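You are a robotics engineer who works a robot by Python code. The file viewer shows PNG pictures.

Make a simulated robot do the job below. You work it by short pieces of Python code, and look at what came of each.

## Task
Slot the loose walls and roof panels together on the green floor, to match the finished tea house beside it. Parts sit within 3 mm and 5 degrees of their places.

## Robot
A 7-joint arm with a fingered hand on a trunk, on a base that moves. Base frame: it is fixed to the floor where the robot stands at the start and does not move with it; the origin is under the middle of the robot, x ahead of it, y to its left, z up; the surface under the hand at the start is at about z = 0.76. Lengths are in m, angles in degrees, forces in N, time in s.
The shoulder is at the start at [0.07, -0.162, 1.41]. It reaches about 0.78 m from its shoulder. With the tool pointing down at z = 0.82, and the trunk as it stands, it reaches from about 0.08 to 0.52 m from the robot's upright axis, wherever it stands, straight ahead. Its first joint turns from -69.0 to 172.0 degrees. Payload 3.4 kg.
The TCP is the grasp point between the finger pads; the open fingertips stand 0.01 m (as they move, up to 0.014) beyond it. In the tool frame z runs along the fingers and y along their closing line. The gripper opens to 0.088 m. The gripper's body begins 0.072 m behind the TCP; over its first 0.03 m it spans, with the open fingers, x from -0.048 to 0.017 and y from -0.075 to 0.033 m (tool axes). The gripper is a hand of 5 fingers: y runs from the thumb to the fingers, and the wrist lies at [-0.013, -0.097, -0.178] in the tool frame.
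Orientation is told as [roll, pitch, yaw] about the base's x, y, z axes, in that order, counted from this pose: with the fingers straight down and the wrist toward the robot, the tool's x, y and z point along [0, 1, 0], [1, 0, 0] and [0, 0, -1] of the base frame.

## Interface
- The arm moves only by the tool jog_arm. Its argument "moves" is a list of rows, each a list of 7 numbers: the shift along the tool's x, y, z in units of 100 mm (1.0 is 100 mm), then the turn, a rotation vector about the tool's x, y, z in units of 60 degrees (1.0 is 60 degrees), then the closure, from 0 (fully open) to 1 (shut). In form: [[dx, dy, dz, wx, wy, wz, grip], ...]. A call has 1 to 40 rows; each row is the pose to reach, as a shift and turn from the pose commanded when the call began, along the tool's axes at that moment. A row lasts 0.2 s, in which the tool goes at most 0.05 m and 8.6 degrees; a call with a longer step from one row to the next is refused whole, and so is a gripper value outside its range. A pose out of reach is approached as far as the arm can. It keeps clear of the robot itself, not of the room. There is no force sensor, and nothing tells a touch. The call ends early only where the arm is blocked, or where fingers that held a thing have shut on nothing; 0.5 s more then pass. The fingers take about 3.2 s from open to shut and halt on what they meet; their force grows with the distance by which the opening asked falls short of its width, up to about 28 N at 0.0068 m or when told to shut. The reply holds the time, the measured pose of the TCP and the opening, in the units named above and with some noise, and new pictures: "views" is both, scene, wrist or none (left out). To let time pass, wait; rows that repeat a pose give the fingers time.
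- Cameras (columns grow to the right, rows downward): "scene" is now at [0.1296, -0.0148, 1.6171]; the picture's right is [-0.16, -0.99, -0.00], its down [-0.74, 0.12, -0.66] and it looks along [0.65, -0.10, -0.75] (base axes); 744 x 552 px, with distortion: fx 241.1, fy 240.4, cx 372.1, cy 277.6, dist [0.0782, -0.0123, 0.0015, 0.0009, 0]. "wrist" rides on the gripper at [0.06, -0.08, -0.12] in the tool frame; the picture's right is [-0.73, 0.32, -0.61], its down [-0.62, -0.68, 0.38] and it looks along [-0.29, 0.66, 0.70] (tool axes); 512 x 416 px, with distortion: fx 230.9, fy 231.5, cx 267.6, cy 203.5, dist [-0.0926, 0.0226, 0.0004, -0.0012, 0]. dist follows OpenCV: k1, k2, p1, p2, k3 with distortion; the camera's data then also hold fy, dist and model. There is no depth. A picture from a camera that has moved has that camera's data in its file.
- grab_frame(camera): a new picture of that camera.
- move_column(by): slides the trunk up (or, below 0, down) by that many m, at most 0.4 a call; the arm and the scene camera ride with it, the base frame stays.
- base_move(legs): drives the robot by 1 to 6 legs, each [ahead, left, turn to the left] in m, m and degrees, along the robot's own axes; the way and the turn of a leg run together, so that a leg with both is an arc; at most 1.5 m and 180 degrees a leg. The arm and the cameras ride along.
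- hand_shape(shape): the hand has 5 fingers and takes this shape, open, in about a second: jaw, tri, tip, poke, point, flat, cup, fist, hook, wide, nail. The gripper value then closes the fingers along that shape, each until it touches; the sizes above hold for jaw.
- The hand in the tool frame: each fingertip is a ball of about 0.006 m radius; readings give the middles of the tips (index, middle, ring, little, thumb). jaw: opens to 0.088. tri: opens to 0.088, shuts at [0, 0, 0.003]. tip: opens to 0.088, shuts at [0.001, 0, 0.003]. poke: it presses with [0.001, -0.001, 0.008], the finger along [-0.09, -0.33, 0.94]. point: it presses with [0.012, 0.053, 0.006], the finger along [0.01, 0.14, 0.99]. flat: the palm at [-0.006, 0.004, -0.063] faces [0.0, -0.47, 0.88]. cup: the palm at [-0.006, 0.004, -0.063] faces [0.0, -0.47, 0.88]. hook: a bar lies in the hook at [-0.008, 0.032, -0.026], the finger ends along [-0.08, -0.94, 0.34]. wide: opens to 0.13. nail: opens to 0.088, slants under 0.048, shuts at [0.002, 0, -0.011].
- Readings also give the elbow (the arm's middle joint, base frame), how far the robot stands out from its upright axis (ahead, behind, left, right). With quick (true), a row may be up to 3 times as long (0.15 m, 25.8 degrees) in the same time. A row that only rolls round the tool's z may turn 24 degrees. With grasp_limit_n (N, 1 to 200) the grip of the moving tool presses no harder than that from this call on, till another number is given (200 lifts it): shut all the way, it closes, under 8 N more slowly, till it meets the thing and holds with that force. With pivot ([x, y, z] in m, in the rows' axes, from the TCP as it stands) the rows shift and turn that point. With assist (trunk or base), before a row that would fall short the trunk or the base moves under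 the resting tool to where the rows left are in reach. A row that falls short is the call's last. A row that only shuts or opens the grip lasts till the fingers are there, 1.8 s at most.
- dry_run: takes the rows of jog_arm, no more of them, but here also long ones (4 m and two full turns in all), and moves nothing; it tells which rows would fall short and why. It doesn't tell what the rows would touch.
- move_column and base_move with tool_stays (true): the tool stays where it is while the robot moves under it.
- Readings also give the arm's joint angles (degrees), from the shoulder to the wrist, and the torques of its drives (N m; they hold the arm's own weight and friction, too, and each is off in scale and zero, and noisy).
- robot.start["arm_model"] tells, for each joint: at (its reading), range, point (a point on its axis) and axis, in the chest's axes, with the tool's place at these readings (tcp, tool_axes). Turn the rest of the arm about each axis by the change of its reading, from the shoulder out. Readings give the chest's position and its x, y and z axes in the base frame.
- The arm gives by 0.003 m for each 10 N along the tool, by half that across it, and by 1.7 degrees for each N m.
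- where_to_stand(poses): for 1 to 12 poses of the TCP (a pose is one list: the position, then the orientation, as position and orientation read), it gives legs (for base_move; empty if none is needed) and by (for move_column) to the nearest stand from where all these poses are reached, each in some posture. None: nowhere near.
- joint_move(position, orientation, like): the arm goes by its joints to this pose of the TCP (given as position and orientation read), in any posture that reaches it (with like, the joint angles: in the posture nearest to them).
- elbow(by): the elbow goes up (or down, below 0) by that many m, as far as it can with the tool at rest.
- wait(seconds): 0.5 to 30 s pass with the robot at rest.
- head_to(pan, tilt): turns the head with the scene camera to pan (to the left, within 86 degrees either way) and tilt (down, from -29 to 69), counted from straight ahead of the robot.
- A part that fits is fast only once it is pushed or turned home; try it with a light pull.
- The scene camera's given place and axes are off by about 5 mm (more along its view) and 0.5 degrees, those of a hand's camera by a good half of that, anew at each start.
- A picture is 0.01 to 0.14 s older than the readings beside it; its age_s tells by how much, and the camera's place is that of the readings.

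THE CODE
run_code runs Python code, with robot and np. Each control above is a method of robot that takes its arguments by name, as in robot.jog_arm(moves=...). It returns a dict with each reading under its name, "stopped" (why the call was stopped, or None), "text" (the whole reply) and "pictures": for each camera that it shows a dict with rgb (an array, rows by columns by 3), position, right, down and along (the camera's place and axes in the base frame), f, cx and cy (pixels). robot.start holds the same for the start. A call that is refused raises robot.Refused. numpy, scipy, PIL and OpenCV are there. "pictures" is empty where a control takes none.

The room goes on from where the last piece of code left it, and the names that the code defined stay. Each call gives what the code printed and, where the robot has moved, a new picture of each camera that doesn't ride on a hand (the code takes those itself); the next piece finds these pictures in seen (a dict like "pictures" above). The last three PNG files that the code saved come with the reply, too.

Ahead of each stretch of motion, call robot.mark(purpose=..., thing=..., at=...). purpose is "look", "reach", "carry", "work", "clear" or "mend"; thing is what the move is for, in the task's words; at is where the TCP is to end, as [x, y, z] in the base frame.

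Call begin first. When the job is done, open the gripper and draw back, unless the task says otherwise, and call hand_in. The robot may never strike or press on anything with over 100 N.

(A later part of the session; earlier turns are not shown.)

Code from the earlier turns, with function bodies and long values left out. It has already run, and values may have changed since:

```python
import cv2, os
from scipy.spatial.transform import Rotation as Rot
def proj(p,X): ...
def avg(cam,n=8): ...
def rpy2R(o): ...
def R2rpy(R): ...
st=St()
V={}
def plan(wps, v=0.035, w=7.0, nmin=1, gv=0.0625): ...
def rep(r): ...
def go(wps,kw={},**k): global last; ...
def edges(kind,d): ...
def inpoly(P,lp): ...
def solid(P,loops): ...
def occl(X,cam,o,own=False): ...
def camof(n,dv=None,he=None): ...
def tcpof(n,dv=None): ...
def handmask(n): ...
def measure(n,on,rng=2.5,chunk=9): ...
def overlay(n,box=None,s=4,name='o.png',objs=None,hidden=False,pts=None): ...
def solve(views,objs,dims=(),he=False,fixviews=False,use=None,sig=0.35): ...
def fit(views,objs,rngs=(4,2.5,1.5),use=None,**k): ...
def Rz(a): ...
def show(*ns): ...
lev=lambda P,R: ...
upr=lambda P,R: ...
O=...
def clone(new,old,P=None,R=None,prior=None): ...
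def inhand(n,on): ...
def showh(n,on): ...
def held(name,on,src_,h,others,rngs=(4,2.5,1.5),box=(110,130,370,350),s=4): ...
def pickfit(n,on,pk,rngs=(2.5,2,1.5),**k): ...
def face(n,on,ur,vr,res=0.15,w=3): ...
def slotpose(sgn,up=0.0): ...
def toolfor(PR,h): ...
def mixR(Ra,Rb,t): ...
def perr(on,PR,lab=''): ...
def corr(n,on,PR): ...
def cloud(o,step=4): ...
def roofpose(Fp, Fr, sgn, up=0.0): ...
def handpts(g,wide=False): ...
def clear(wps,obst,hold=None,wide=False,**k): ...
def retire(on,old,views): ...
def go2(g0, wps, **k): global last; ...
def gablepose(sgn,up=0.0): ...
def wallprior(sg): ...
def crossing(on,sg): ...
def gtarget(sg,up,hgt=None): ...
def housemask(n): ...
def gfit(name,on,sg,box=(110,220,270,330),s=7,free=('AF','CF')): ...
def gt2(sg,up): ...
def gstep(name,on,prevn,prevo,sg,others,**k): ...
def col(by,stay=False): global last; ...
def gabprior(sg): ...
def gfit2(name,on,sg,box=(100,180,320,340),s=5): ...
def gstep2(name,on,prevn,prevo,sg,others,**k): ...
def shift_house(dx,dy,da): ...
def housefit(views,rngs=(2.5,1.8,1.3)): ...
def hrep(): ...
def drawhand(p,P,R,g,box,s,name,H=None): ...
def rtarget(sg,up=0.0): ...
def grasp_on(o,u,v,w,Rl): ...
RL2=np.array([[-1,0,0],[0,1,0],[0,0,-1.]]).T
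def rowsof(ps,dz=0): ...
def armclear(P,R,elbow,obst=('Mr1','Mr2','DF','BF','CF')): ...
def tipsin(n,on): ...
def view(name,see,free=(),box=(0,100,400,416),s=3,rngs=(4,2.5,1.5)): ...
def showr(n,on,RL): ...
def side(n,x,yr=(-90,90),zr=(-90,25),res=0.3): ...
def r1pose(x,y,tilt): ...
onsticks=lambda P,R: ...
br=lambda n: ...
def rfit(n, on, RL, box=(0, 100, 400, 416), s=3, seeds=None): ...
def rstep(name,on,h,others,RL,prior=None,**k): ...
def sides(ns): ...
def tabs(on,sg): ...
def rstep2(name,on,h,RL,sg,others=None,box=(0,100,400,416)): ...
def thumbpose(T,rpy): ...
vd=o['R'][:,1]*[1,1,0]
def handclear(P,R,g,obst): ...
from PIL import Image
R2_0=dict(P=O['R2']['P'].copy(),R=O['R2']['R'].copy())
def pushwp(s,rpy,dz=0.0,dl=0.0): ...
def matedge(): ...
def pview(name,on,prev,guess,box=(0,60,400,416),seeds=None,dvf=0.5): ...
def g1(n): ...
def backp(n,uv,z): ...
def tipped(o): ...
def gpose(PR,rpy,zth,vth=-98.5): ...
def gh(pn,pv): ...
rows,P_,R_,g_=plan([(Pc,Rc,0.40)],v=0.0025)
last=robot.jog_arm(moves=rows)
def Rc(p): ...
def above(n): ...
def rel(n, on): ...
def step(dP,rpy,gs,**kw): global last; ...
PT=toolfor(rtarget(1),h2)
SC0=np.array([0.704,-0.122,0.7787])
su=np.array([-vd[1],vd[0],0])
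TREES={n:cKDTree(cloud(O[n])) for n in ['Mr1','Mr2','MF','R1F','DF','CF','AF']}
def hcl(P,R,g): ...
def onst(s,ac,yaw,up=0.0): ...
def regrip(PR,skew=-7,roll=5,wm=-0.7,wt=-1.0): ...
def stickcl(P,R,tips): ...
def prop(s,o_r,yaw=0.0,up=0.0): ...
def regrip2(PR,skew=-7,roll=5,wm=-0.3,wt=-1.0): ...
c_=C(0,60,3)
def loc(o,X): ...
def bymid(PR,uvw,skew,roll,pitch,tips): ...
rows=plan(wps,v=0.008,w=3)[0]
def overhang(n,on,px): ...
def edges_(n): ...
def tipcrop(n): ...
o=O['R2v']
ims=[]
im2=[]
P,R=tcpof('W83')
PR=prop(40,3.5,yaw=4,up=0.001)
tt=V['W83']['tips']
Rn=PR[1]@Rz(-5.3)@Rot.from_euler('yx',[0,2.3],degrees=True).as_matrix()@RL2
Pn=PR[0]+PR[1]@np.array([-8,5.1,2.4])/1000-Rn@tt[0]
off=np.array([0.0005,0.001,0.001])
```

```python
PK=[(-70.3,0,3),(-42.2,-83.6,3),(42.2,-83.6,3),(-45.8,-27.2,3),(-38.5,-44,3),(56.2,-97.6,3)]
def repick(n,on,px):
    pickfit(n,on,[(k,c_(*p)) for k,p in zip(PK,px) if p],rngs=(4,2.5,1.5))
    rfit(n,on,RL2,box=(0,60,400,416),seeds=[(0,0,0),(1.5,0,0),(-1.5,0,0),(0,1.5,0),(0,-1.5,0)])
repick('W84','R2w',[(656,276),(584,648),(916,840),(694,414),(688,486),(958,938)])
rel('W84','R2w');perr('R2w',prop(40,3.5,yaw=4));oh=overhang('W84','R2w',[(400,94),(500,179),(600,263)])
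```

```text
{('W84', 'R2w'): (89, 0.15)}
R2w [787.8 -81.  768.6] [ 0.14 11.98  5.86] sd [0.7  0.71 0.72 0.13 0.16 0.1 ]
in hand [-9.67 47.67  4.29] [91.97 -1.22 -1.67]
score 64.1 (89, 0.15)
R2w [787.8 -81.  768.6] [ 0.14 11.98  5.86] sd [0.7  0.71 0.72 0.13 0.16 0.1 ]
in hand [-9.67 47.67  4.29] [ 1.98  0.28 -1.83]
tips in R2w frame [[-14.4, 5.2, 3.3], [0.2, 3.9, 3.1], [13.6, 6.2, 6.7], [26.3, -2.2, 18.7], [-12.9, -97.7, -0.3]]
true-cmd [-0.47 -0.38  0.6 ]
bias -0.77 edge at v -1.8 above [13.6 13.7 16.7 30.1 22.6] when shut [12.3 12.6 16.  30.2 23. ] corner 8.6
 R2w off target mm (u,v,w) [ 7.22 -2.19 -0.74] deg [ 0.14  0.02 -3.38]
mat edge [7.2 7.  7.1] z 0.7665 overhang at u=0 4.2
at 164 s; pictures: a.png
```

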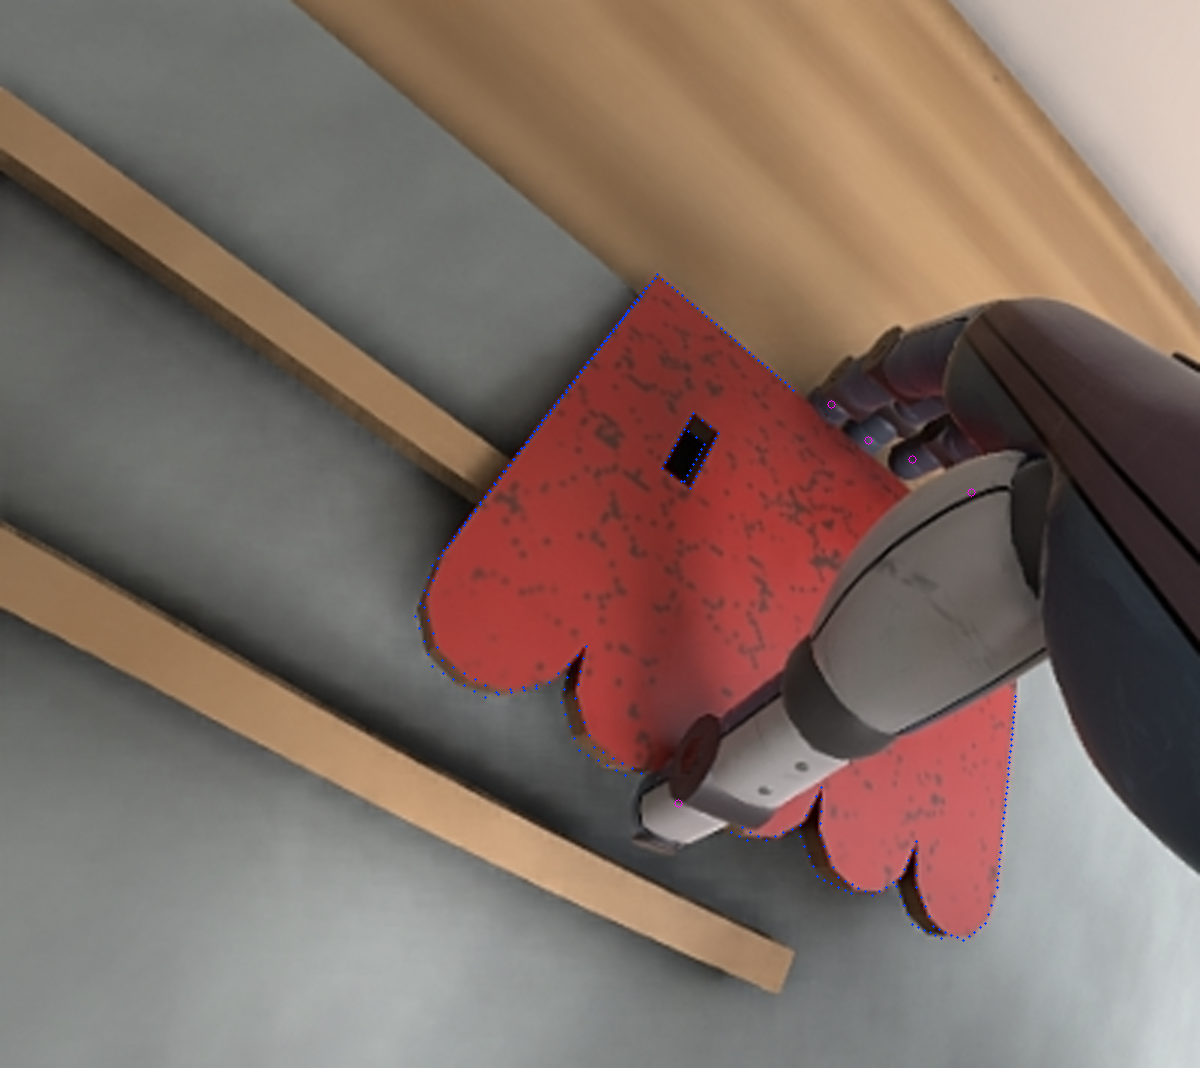

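```python
def rect(n,on,ur=(-75,75),vr=(-105,-70),s=10,w=3.03):
    o=O[on];U,Vv=np.meshgrid(np.arange(ur[0],ur[1],1/s),np.arange(vr[1],vr[0],-1/s));X=np.stack([U,Vv,U*0+w],-1).reshape(-1,3)/1000@o['R'].T+o['P'];uv=proj(camof(n),X).reshape(*U.shape,2).astype(np.float32)
    im=V[n]['rgb'] if 'rgb' in V[n] else V[n]['img'];out=cv2.remap(im.astype(np.float32),uv[...,0],uv[...,1],cv2.INTER_CUBIC)
    for u in(-56.24,-28.12,0,28.12,56.24): out[::4,int((u-ur[0])*s)]=[0,255,255]
    out[int((vr[1]+97.6)*s),::4]=[0,255,255];return out
Image.fromarray(np.clip(np.vstack([rect('W61','R2'),rect('W62','R2'),rect('W77','R2p'),rect('W84','R2w')]),0,255).astype(np.uint8)).save('b.png')
```

```text
at 164 s; pictures: b.png
```

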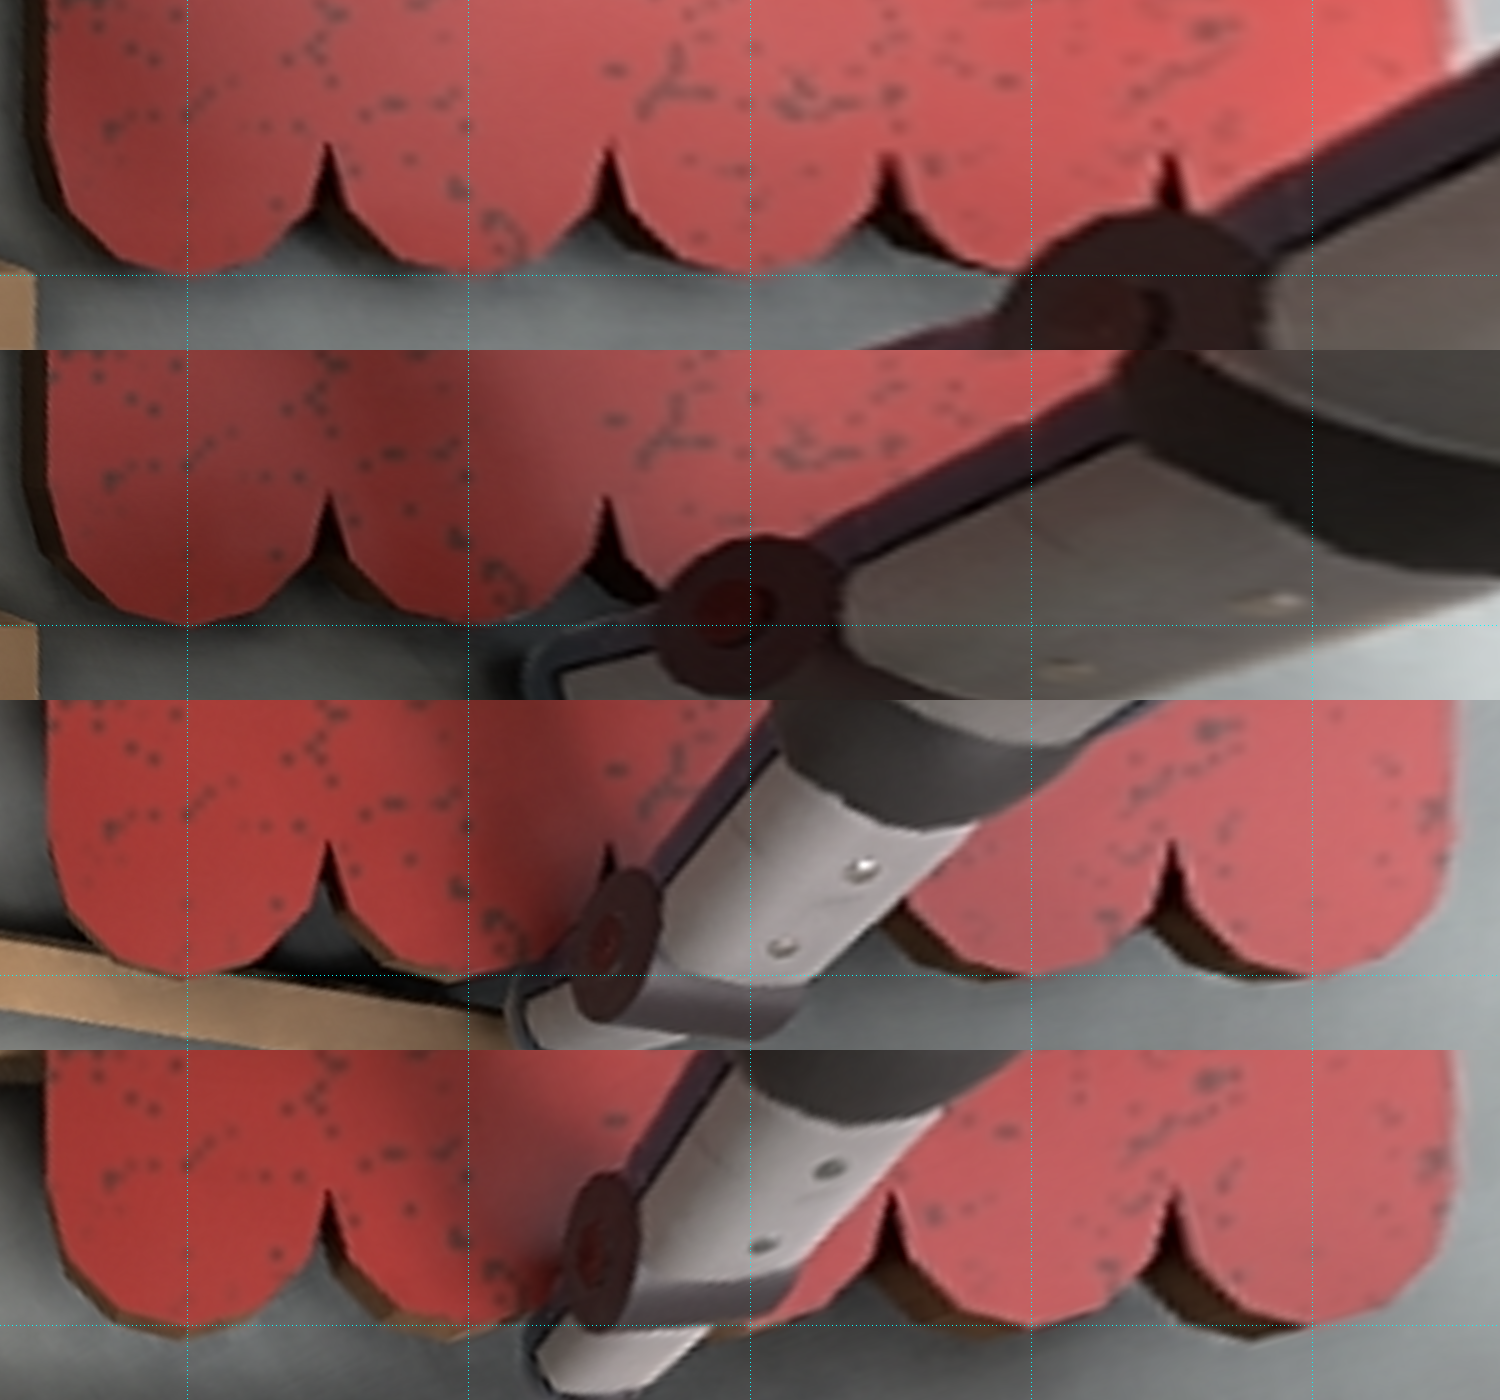

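```python
tc=np.array([[5,53.3,0.5],[-9,53.3,1.3],[-23,52.5,-1.3],[-36,47,-14.3],[0,-54.7,-1.3]])/1000
def apexpose(PR,skew=2.3,roll=3.2,wm=-0.5,wt=0.0,uth=0.5):
    best=None
    for p in np.arange(-6,6,0.05):
        R=PR[1]@Rz(skew)@Rot.from_euler('yx',[roll,-p],degrees=True).as_matrix()@RL2;P=PR[0]+PR[1]@np.array([uth,-103,wt])/1000-R@tc[4];x=((P+tc@R.T)-PR[0])@PR[1]*1000
        if best is None or abs(x[1,2]-wm)<best[0]: best=(abs(x[1,2]-wm),P,R,x)
    print('contact tips',best[3].round(1).tolist());return best[1:3]
o=O['R2w'];G=apexpose((o['P'],o['R']),wm=0.0,wt=0.5);print(G[0],R2rpy(G[1]))
hh=(G[1].T@(o['P']-G[0]),G[1].T@o['R']);PT=toolfor(rtarget(1,0.004),hh);print('place',PT[0],R2rpy(PT[1]),handclear(*PT,0.27,['Mr1','Mr2']))
P,R=tcpof('W84');Rcmd=G[1]@R.T@st.R;Pcmd=st.P+G[0]-P
robot.mark(purpose='mend',thing='second roof panel',at=G[0].round(4).tolist())
rows,P_,R_,g_=plan([(Pcmd,Rcmd,st.g)],v=0.003,w=1.5);print(len(rows))
rows=[[0]*6+[0.19]]+[r[:6]+[0.19] for r in rows[:-1]]+[rows[-1][:6]+[0.225]]*2
last=robot.jog_arm(moves=rows);st.P,st.R,st.g=P_,R_,0.225;rep(last);print(last['fingertips'])
if last['stopped']: print(last['text'])
pview('W85','R2x','R2w',lambda n:(O['R2w']['P'],O['R2w']['R']));rel('W85','R2x')
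```

```text
contact tips [[-8.9, 4.7, 1.6], [5.0, 5.3, 0.0], [19.1, 5.0, 1.8], [33.1, -0.2, 14.0], [0.5, -103.0, 0.5]]
[ 0.7407 -0.084   0.7791] [ 3.8212 10.5659  8.193 ]
Traceback (most recent call last):
  File "code135", line 9, in <module>
    hh=(G[1].T@(o['P']-G[0]),G[1].T@o['R']);PT=toolfor(rtarget(1,0.004),hh);print('place',PT[0],R2rpy(PT[1]),handclear(*PT,0.27,['Mr1','Mr2']))
                                                                                                             ~~~~~~~~~^^^^^^^^^^^^^^^^^^^^^^^^
  File "code88", line 17, in handclear
    H=handpts(g,True);return [(n,round(1000*(cKDTree(cloud(O[n])).query(H[:,:3]@R.T+P)[0]-H[:,3]).min())) for n in obst]
                                                     ~~~~~^^^^^^
  File "code31", line 4, in cloud
    loops,t=shape(o['kind'],D);a=np.array(loops[0]);g=np.stack(np.meshgrid(np.arange(a[:,0].min(),a[:,0].max(),step),np.arange(a[:,1].min(),a[:,1].max(),step)),-1).reshape(-1,2);g=np.vstack([g[solid(g,loops)],a])
            ~~~~~^^^^^^^^^^^^^
  File "code134", line 2, in rect
    o=O[on];U,Vv=np.meshgrid(np.arange(ur[0],ur[1],1/s),np.arange(vr[1],vr[0],-1/s));X=np.stack([U,Vv,U*0+w],-1).reshape(-1,3)/1000@o['R'].T+o['P'];uv=proj(camof(n),X).reshape(*U.shape,2).astype(np.float32)
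      ~^^^^
KeyError: np.float64(45.79926340415356)
at 164 s; pictures: none, as the robot has not moved
```

```python
import linecache,re
rectify=rect
def rect(u0,u1,v0,v1): return [(u0,v0),(u0,v1),(u1,v1),(u1,v0)]
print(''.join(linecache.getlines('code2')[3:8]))
for sk,ro in[(2.3,3.2),(0,3.2),(0,1.5),(2.3,1.5)]:
    G=apexpose((o['P'],o['R']),skew=sk,roll=ro,wm=0.0,wt=0.5)
    hh=(G[1].T@(o['P']-G[0]),G[1].T@o['R']);PT=toolfor(rtarget(1,0.004),hh);H=handpts(0.27,True);d=TREES['Mr1'].query(H[:,:3]@PT[1].T+PT[0])[0]-H[:,3];i=np.argsort(d)[:3]
    print(sk,ro,'place',PT[0],R2rpy(PT[1]),[(H[j].round(3).tolist(),round(d[j]*1000)) for j in i])
```

```text
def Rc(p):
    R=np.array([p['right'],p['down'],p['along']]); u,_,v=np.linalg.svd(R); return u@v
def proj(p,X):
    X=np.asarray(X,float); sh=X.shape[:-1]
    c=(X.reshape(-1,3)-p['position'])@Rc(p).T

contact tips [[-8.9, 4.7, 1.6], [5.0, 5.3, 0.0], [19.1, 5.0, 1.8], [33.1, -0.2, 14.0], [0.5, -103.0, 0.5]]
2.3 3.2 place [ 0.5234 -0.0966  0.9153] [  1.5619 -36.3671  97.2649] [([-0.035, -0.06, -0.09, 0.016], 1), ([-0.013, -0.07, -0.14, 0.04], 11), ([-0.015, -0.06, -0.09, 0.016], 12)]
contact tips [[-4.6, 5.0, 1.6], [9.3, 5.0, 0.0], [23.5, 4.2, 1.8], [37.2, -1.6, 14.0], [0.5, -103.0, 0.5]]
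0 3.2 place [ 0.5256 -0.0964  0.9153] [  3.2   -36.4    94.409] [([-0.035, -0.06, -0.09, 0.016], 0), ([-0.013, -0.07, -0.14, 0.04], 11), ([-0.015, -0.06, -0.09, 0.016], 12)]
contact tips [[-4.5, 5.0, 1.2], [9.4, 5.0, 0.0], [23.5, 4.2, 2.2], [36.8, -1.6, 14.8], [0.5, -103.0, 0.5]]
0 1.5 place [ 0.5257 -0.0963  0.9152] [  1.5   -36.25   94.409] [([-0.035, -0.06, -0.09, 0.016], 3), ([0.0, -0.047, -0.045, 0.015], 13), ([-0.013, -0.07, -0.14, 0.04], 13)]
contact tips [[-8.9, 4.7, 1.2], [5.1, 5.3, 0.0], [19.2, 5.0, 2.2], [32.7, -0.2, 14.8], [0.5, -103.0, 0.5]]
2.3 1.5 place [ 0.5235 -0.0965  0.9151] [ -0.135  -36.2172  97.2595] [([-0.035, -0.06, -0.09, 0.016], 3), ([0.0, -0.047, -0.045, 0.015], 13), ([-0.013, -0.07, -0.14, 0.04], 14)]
at 164 s; pictures: none, as the robot has not moved
```

```python
def handover(name='s.png',g=0.3,s=8,half=(70,55),extra=None):
    sc=avg('scene',4);k='rgb' if 'rgb' in sc else 'img';P,R=np.array(last['position']),rpy2R(last['orientation']);H=handpts(g,True)
    c0=proj(sc,(P+R@[-0.01,-0.05,-0.09])[None])[0];x0,y0=int(c0[0]-half[0]),int(c0[1]-half[1])
    im=np.array(Image.fromarray(np.clip((sc[k][y0:y0+2*half[1],x0:x0+2*half[0]]/255)**0.65*255,0,255).astype(np.uint8)).resize((2*half[0]*s,2*half[1]*s),Image.BICUBIC))
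    for h in H:
        if h[1]>0 and h[2]>-0.06: continue
        X=P+R@h[:3];uv=proj(sc,np.array([X,X+np.array(sc['right'])*h[3]]));c=((uv[0]-[x0,y0]+0.5)*s).astype(int)
        cv2.circle(im,tuple(int(x) for x in c),int(np.linalg.norm(uv[1]-uv[0])*s),(255,255,0) if np.allclose(h[:3],[-0.035,-0.06,-0.09]) else (0,255,255),1)
    Image.fromarray(im).save(name);return sc
sc=handover()
```

```text
at 164 s; pictures: s.png
```

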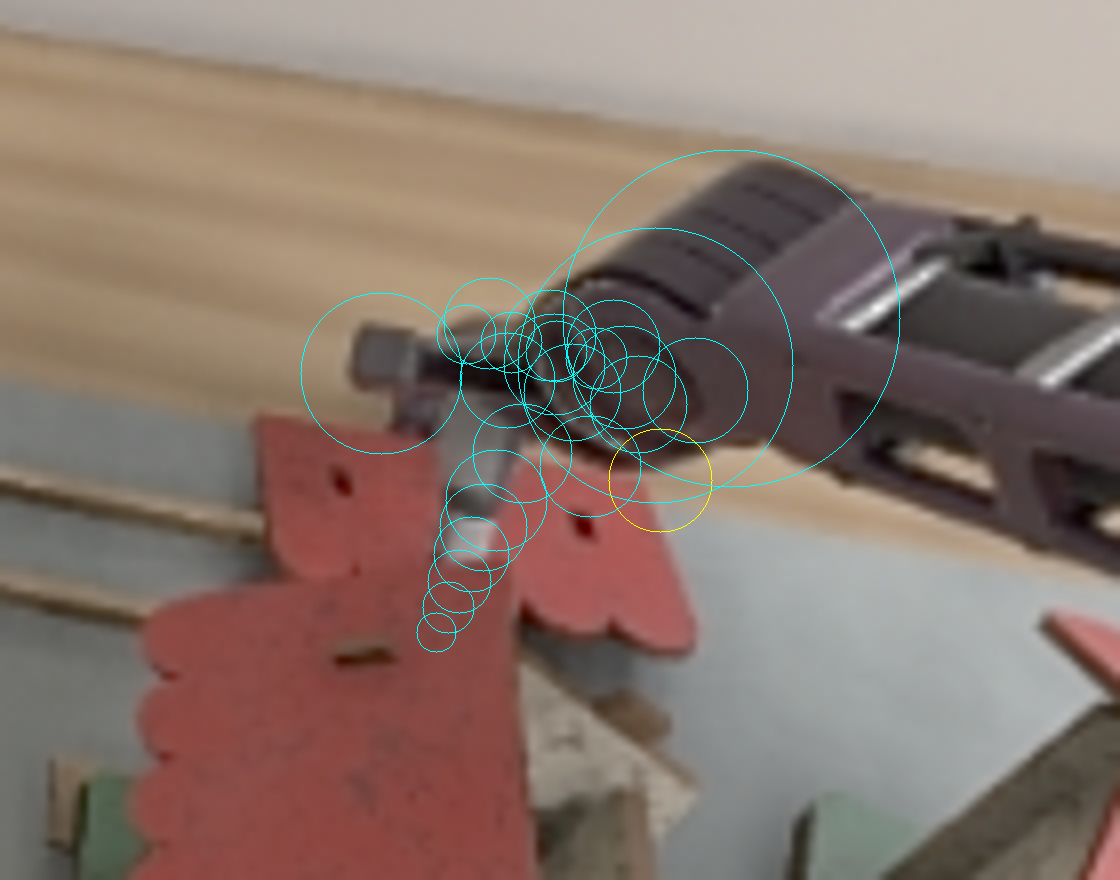

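```python
o=O['R2w'];G=apexpose((o['P'],o['R']),wm=0.0,wt=0.5)
P,R=tcpof('W84');Rcmd=G[1]@R.T@st.R;Pcmd=st.P+G[0]-P
robot.mark(purpose='mend',thing='second roof panel',at=G[0].round(4).tolist())
rows,P_,R_,g_=plan([(Pcmd,Rcmd,st.g)],v=0.003,w=1.5);print(len(rows))
rows=[[0]*6+[0.19]]+[r[:6]+[0.19] for r in rows[:-1]]+[rows[-1][:6]+[0.225]]*2
last=robot.jog_arm(moves=rows);st.P,st.R,st.g=P_,R_,0.225;rep(last);print(last['fingertips'])
if last['stopped']: print(last['text'])
pview('W85','R2x','R2w',lambda n:(O['R2w']['P'],O['R2w']['R']));rel('W85','R2x')
```

```text
contact tips [[-8.9, 4.7, 1.6], [5.0, 5.3, 0.0], [19.1, 5.0, 1.8], [33.1, -0.2, 14.0], [0.5, -103.0, 0.5]]
4
t 166.8 stopped None pos [0.7419, -0.0851, 0.7801] [4.0, 10.4, 8.2] err mm [ 0.8 -1.5  1.6] gap 0.101 
  q [65.0, 63.9, -97.9, 65.4, 79.1, -32.5, 34.2] tq [9.05, 4.67, 3.65, -0.33, -0.15, 0.29, 0.1] elbow [0.4752, -0.2061, 1.11]
[[0.0053, 0.054, -0.0012], [-0.0092, 0.0574, -0.0013], [-0.0228, 0.0533, -0.0001], [-0.0358, 0.0494, -0.0172], [-0.0001, -0.0552, -0.0021]]
score 64.1 (85, 0.1)
R2x [789.5 -81.4 769.6] [ 0.33 12.24  6.56] sd [0.7  0.71 0.72 0.13 0.17 0.1 ]
in hand [-3.2  48.75  1.54] [ 1.78 -3.35  1.68]
tips in R2x frame [[-8.5, 4.9, 3.4], [5.9, 8.7, 2.8], [19.5, 5.1, 0.6], [33.6, 1.1, 16.8], [0.1, -104.1, 0.5]]
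true-cmd [ 0.75 -1.46  1.56]
bias 0.59 edge at v -3.4 above [13.4 11.9 10.5 27.1 24.8] when shut [10.1  9.3 11.6 24.8 21. ] corner 8.5
at 167 s; pictures: scene, a.png
```

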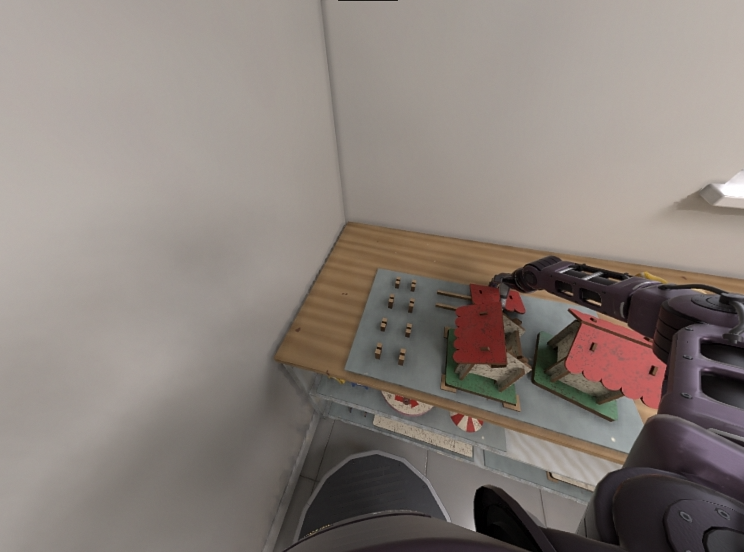

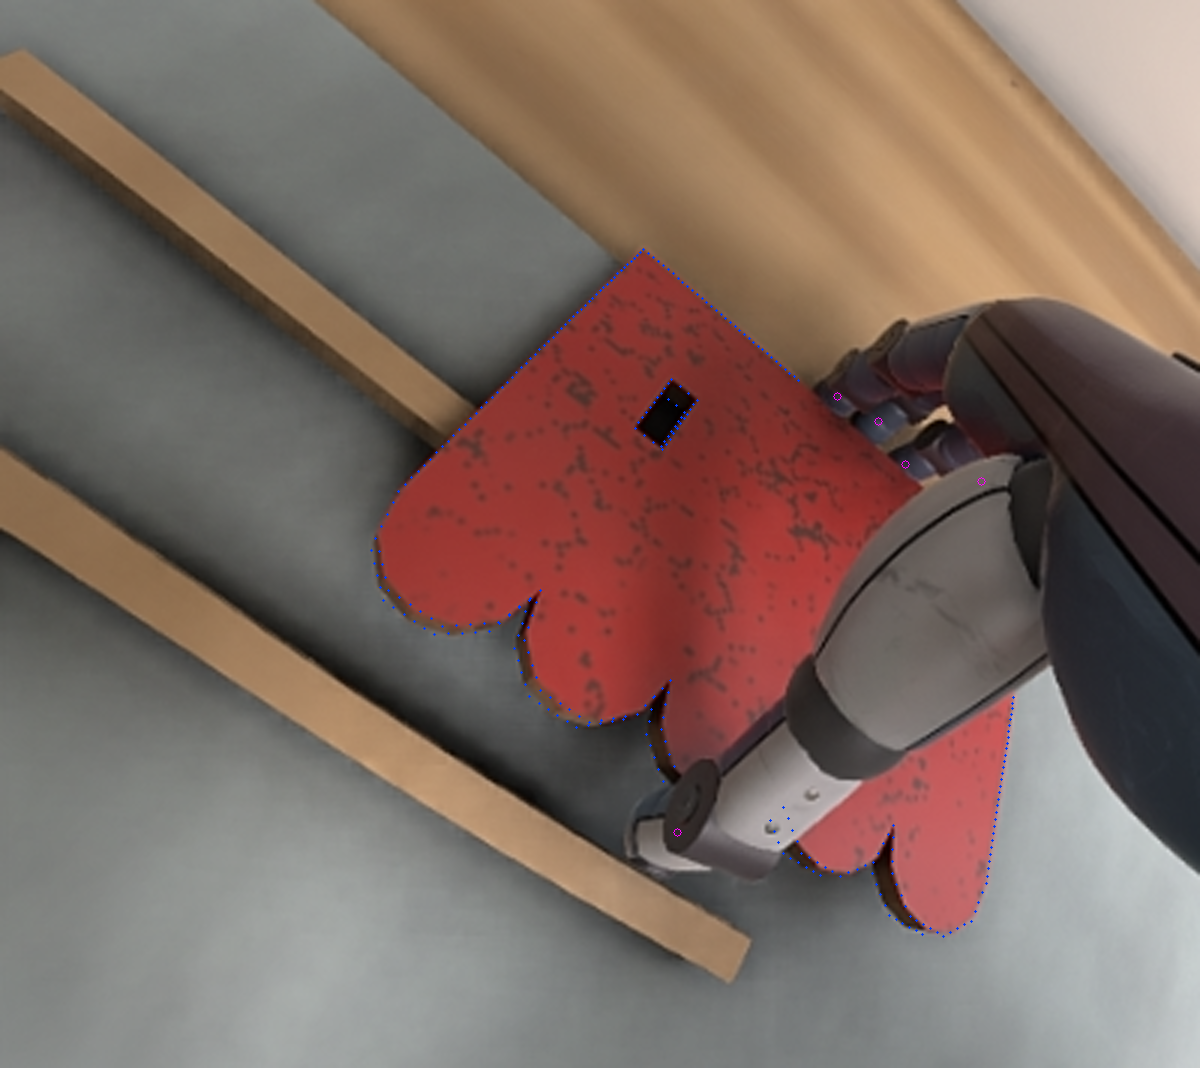

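```python
rp=R2rpy(st.R);print(rp)
step([0.3,0,-0.8],(rp[0]-1.0,rp[1]+0.1,rp[2]),[0.225]+[0.37]*7,grasp_limit_n=3)
pview('W86','R2y','R2x',lambda n:(O['R2x']['P'],O['R2x']['R']));rel('W86','R2y');tipcrop('W86')
```

```text
[ 4.0232 10.3922  8.0828]
t 168.5 stopped None pos [0.7418, -0.0853, 0.779] [3.0, 10.6, 8.0] err mm [ 0.4 -1.7  1.3] gap 0.0978 
  q [65.3, 63.5, -98.2, 65.3, 77.6, -33.2, 35.4] tq [8.58, 4.26, 3.5, -0.54, -0.04, 0.12, 0.0] elbow [0.4764, -0.2083, 1.1076]
[[0.0052, 0.0552, -0.0009], [-0.0085, 0.0538, 0.0013], [-0.0217, 0.0535, -0.0021], [-0.0363, 0.0471, -0.0156], [0.0001, -0.0528, -0.0012]]
score 60.3 (82, 0.11)
R2y [790.  -81.4 769. ] [ 0.45 12.36  6.82] sd [0.7  0.71 0.72 0.14 0.17 0.1 ]
in hand [-2.91 49.3   0.85] [ 1.72 -2.32  1.21]
tips in R2y frame [[-8.2, 5.7, 2.2], [5.5, 4.6, -0.5], [18.8, 4.5, 2.3], [34.1, -2.0, 15.0], [-0.8, -102.2, -0.9]]
true-cmd [ 0.35 -1.66  1.26]
bias 0.09 edge at v -4.0 above [12.   9.4 12.1 25.8 23.1] when shut [ 9.2  8.7 11.2 24.7 20.6] corner 8.5
at 169 s; pictures: scene, a.png, b.png
```

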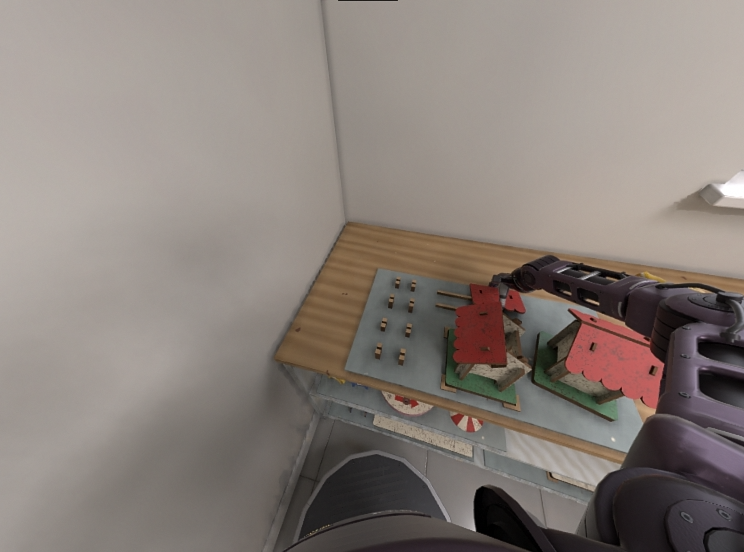

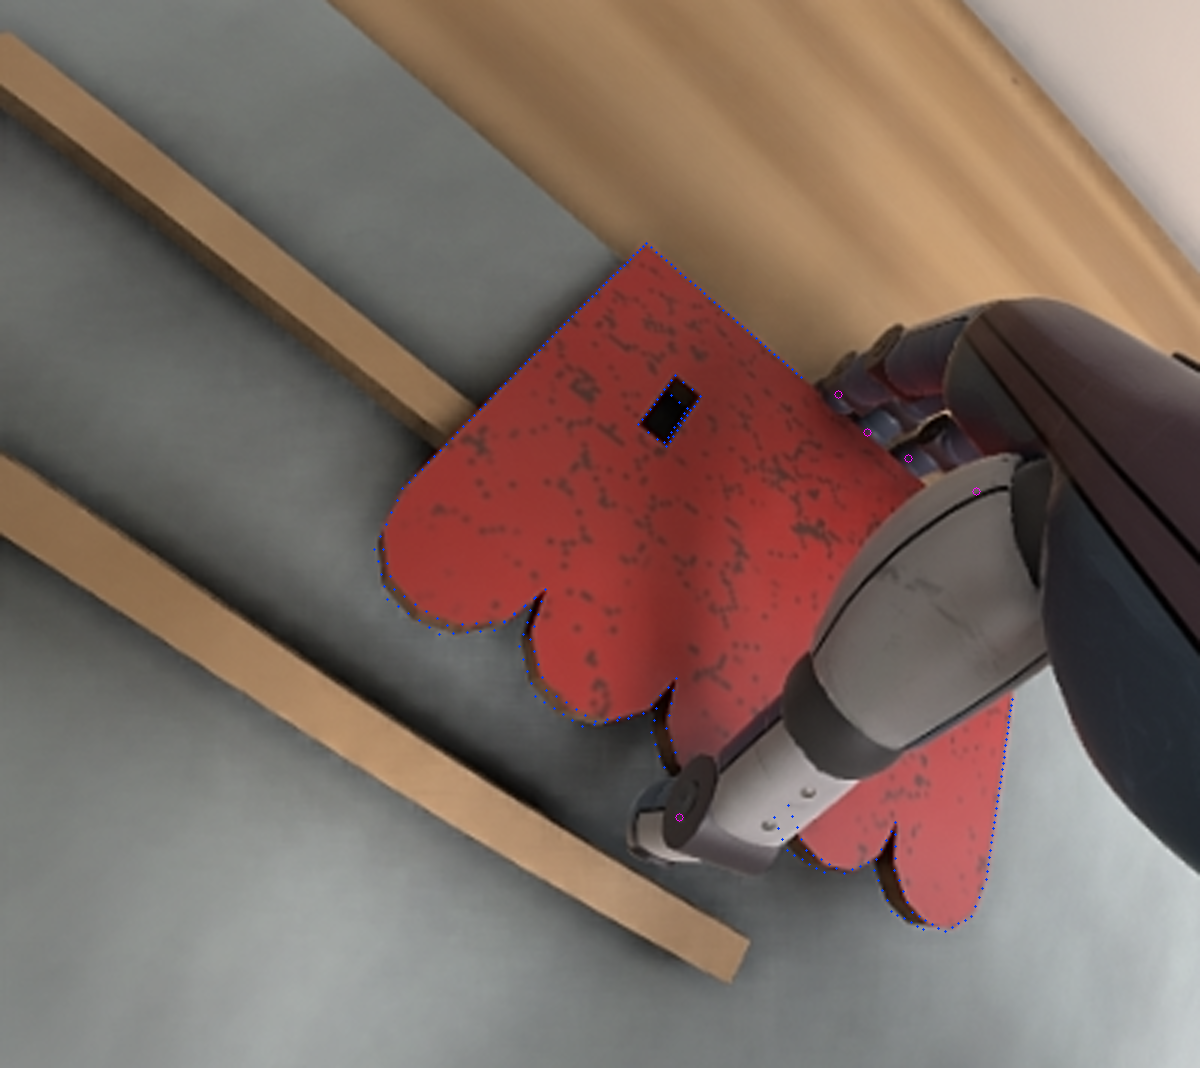

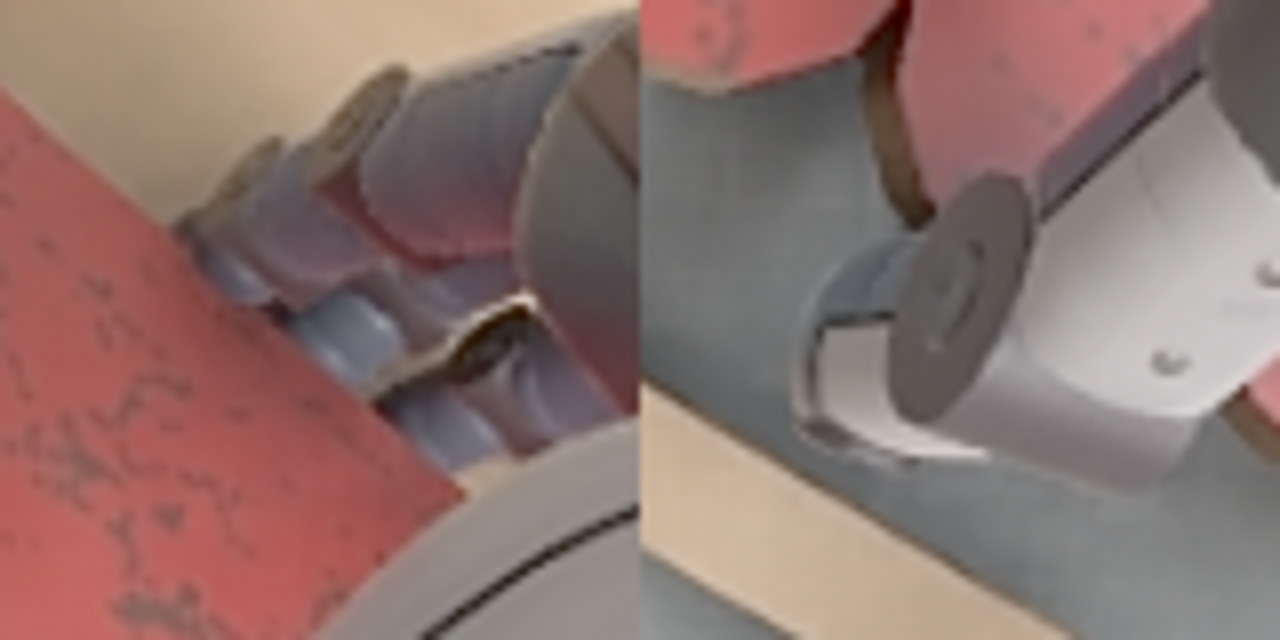

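```python
robot.mark(purpose='carry',thing='second roof panel',at=[0.523,-0.094,0.912])
go([(st.P+[0,0,0.003],st.R,0.37,0.001),(st.P+[0.001,0,0.010],st.R,0.37,0.002)],v=0.002)
print(last['fingertips'])
SD=[(0,0,0),(0,-1.5,0),(0,-3,0),(0,-6,0),(0,-10,0)]
pview('W87','R2z','R2y',gh('R2y','W86'),seeds=SD);tipcrop('W87')
```

```text
t 170.3 stopped None pos [0.7432, -0.0838, 0.7893] [3.0, 10.7, 8.0] err mm [ 0.8 -0.2  1.6] gap 0.0955 
  q [66.4, 64.4, -97.7, 66.9, 77.2, -34.9, 35.7] tq [10.07, 4.41, 4.37, -0.34, -0.08, 0.32, 0.0] elbow [0.4782, -0.2093, 1.1117]
[[0.0058, 0.053, 0.0], [-0.0083, 0.0544, 0.0022], [-0.0217, 0.0535, -0.0021], [-0.0356, 0.046, -0.016], [0.0, -0.0527, 0.0004]]
score 51.4 (76, 0.1)
R2z [790.2 -80.  776.2] [ 1.57 10.   10.34] sd [0.7  0.71 0.72 0.14 0.19 0.1 ]
in hand [-2.98 48.7   4.  ] [-0.61 -1.85 -2.33]
tips in R2z frame [[-8.5, 4.7, 4.2], [5.6, 5.5, 1.6], [19.1, 4.1, 5.4], [33.1, -3.8, 19.0], [-7.0, -101.1, 4.8]]
true-cmd [ 0.75 -0.16  1.56]
at 170 s; pictures: scene, a.png, b.png
```

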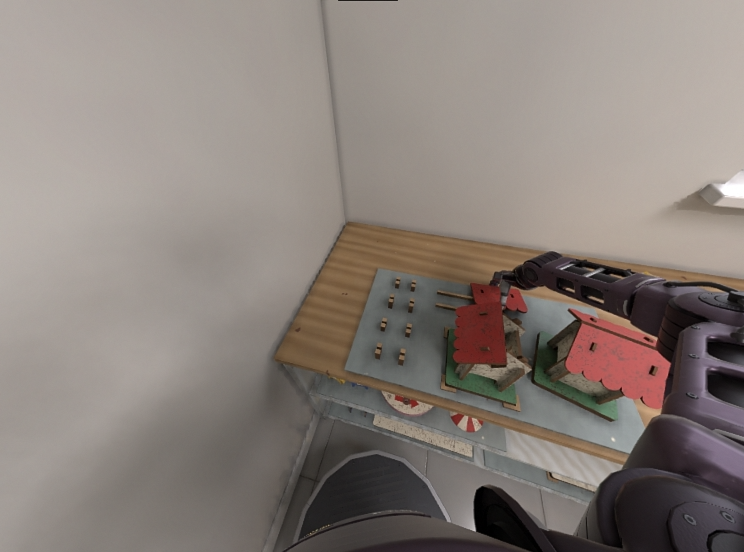

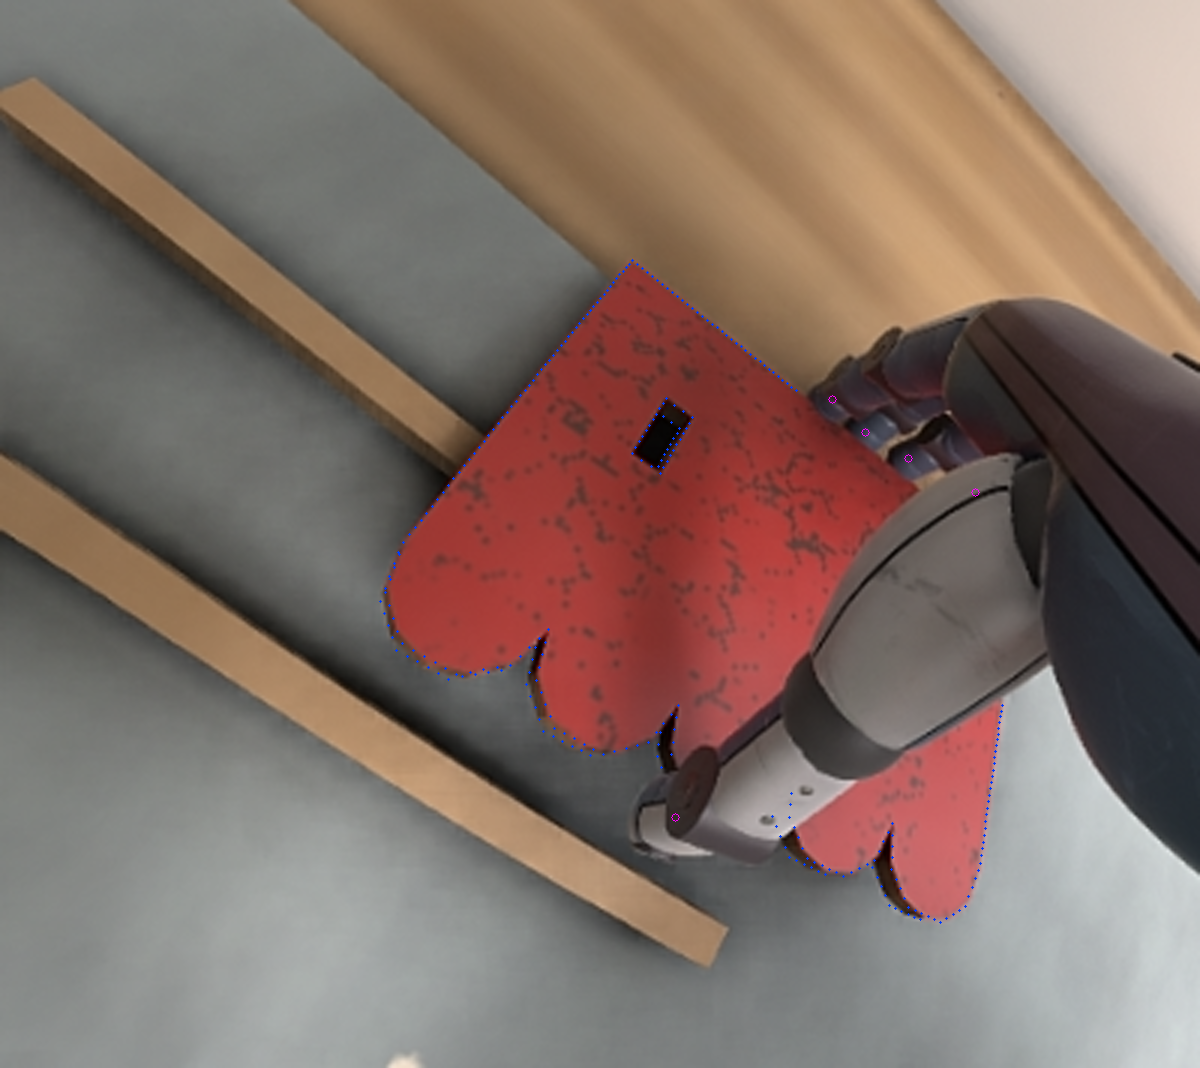

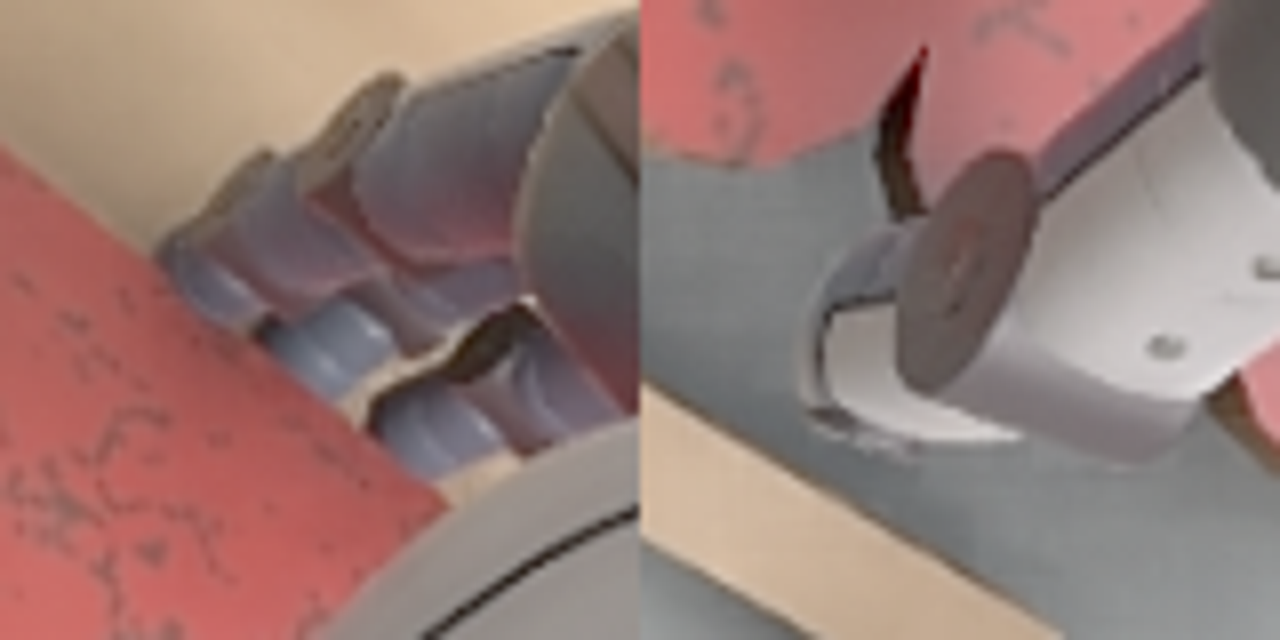

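```python
tn=np.array([[5.2,52.3,1.3],[-9,51,2.4],[-22.6,49.8,-0.5],[-36,45.5,-14],[0,-50.8,1.2]])/1000
def notchpose(PR,skew=5.5,roll=3.0,wm=-0.8,wt=-1.5,uth=14.8):
    best=None
    for p in np.arange(-6,6,0.05):
        R=PR[1]@Rz(skew)@Rot.from_euler('yx',[roll,-p],degrees=True).as_matrix()@RL2;P=PR[0]+PR[1]@np.array([uth,-97.6,wt])/1000-R@tn[4];x=((P+tn@R.T)-PR[0])@PR[1]*1000
        if best is None or abs(x[1,2]-wm)<best[0]: best=(abs(x[1,2]-wm),P,R,x)
    print('contact tips',best[3].round(1).tolist());return best[1:3]
PR=prop(35,3.3,yaw=0)
for sk,ro in[(5.5,3),(4,2),(4,0)]:
    G=notchpose(PR,sk,ro);hh=(G[1].T@(PR[0]-G[0]),G[1].T@PR[1]);PT=toolfor(rtarget(1,0.005),hh);H=handpts(0.27,True);X=H[:,:3]@PT[1].T+PT[0];d=np.minimum(TREES['Mr1'].query(X)[0],TREES['Mr2'].query(X)[0])-H[:,3];i=np.argsort(d)[:6]
    print(sk,ro,'place',PT[0],R2rpy(PT[1]),[(H[j].round(3).tolist(),round(d[j]*1000)) for j in i])
# the model's roof edge in the tool frame at the placing pose
G=notchpose(PR,5,3);hh=(G[1].T@(PR[0]-G[0]),G[1].T@PR[1]);PT=toolfor(rtarget(1,0.005),hh)
m=O['Mr1']
for u in(-70.3,70.3):
  for v in(0,-25,-50,-75,-90):
    X=m['P']+m['R']@np.array([u,v,3])/1000
    if X[1]>-0.25: print(u,v,X.round(3),((X-PT[0])@PT[1]*1000).round(0))
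for u in (-42,42):
    X=m['P']+m['R']@np.array([u,-35.6,7])/1000;print('tab',X.round(3),((X-PT[0])@PT[1]*1000).round(0))
for u in (-35,0,35):
    X=m['P']+m['R']@np.array([u,0,3])/1000;print('ridge',X.round(3),((X-PT[0])@PT[1]*1000).round(0))
```

```text
contact tips [[-0.3, 4.5, 1.1], [13.9, 4.6, -0.8], [27.7, 4.7, 1.4], [42.2, 1.4, 14.1], [14.8, -97.6, -1.5]]
5.5 3 place [ 0.5352 -0.0954  0.9171] [ -0.9045 -36.1624 101.2251] [([-0.035, -0.06, -0.09, 0.016], -3), ([-0.015, -0.06, -0.09, 0.016], 7), ([-0.013, -0.07, -0.14, 0.04], 9), ([0.0, -0.045, -0.057, 0.017], 11), ([0.0, -0.047, -0.045, 0.015], 12), ([0.0, -0.048, -0.033, 0.013], 16)]
contact tips [[2.4, 4.9, 0.8], [16.6, 4.6, -0.8], [30.4, 4.3, 1.6], [44.5, 0.7, 14.5], [14.8, -97.6, -1.5]]
4 2 place [ 0.5364 -0.0952  0.9171] [ -0.8402 -36.1508  99.3637] [([-0.035, -0.06, -0.09, 0.016], -2), ([-0.015, -0.06, -0.09, 0.016], 8), ([-0.013, -0.07, -0.14, 0.04], 9), ([0.0, -0.045, -0.057, 0.017], 11), ([0.0, -0.047, -0.045, 0.015], 12), ([0.0, -0.048, -0.033, 0.013], 15)]
contact tips [[2.4, 4.9, 0.3], [16.7, 4.6, -0.8], [30.3, 4.3, 2.0], [44.0, 0.7, 15.5], [14.8, -97.6, -1.5]]
4 0 place [ 0.5364 -0.0951  0.9169] [ -2.833  -35.9511  99.3515] [([-0.035, -0.06, -0.09, 0.016], 0), ([-0.015, -0.06, -0.09, 0.016], 10), ([-0.013, -0.07, -0.14, 0.04], 11), ([0.0, -0.045, -0.057, 0.017], 12), ([0.0, -0.047, -0.045, 0.015], 12), ([0.0, -0.048, -0.033, 0.013], 15)]
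contact tips [[0.6, 4.6, 1.1], [14.8, 4.6, -0.8], [28.6, 4.6, 1.4], [43.0, 1.2, 14.1], [14.8, -97.6, -1.5]]
-70.3 0 [ 0.59  -0.189  0.942] [-37. -68. -80.]
-70.3 -25 [ 0.57  -0.185  0.927] [-18. -70. -64.]
-70.3 -50 [ 0.55  -0.182  0.913] [  1. -73. -48.]
-70.3 -75 [ 0.53  -0.178  0.899] [ 21. -76. -33.]
-70.3 -90 [ 0.518 -0.176  0.89 ] [ 32. -77. -24.]
tab [ 0.555 -0.211  0.925] [  2. -90. -75.]
tab [ 0.541 -0.294  0.925] [  30. -154. -122.]
ridge [ 0.584 -0.223  0.942] [-25. -94. -99.]
ridge [ 0.579 -0.258  0.942] [ -14. -121. -119.]
ridge [ 0.573 -0.292  0.942] [  -2. -147. -138.]
at 170 s; pictures: none, as the robot has not moved
```

```python
Xe=np.array([backp('W87',c_(*p),0.7667) for p in [(400,98),(500,186),(590,266)]]);e87=((Xe-R2_0['P'])@vd*1000);print(e87)
h2=inhand('W87','R2z');PR=prop(35,3.6+(e87.mean()-9.6),yaw=0.5,up=0.0)
A_=toolfor(PR,h2);P,R=tcpof('W87');Rcmd=A_[1]@R.T@st.R;Pcmd=st.P+A_[0]-P;print((A_[0]-P)*1000,R2rpy(Rcmd))
robot.mark(purpose='mend',thing='second roof panel',at=A_[0].round(4).tolist())
go([(Pcmd+[0,0,0.003],Rcmd,0.37),(Pcmd,Rcmd,0.37)],v=0.002,w=1.5);print(last['fingertips'])
pview('W88','S1','R2z',lambda n:PR,seeds=[(0,0,0),(3,0,0),(-3,0,0),(0,0,3),(0,0,-3),(3,0,3),(0,2,0),(0,-2,0),(0,0,5)]);rel('W88','S1');perr('S1',PR)
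```

```text
[9.6215 9.3436 8.9036]
[-0.7018  5.2572 -5.5825] [ 1.4512 12.5607  3.4441]
t 171.7 stopped None pos [0.7419, -0.0789, 0.7841] [1.6, 12.5, 3.3] err mm [ 0.2 -0.5  1.9] gap 0.0957 
  q [66.8, 62.0, -98.1, 65.4, 74.4, -38.7, 42.2] tq [8.94, 3.24, 3.96, -0.73, 0.0, 0.36, 0.01] elbow [0.4826, -0.1997, 1.1092]
[[0.0058, 0.053, 0.0], [-0.0083, 0.0544, 0.0022], [-0.0217, 0.0535, -0.0021], [-0.0356, 0.046, -0.016], [0.0, -0.0527, 0.0004]]
score 58.1 (75, 0.09)
S1 [788.7 -79.3 769.8] [ 0.2  11.99  5.62] sd [0.7  0.71 0.72 0.14 0.19 0.1 ]
in hand [-3.17 48.69  3.72] [-0.48 -1.89 -2.27]
tips in S1 frame [[-8.7, 4.7, 4.0], [5.4, 5.5, 1.3], [18.9, 4.1, 5.2], [32.9, -3.8, 18.7], [-7.1, -101.2, 4.3]]
true-cmd [ 0.15 -0.52  1.94]
bias 0.73 edge at v -2.9 above [14.2 11.3 15.3 30.2 27.6] when shut [11.9 11.7 14.6 28.5 26.8] corner 8.5
 S1 off target mm (u,v,w) [ 0.53 -0.69  0.73] deg [ 0.14  0.13 -0.11]
at 172 s; pictures: scene, a.png
```

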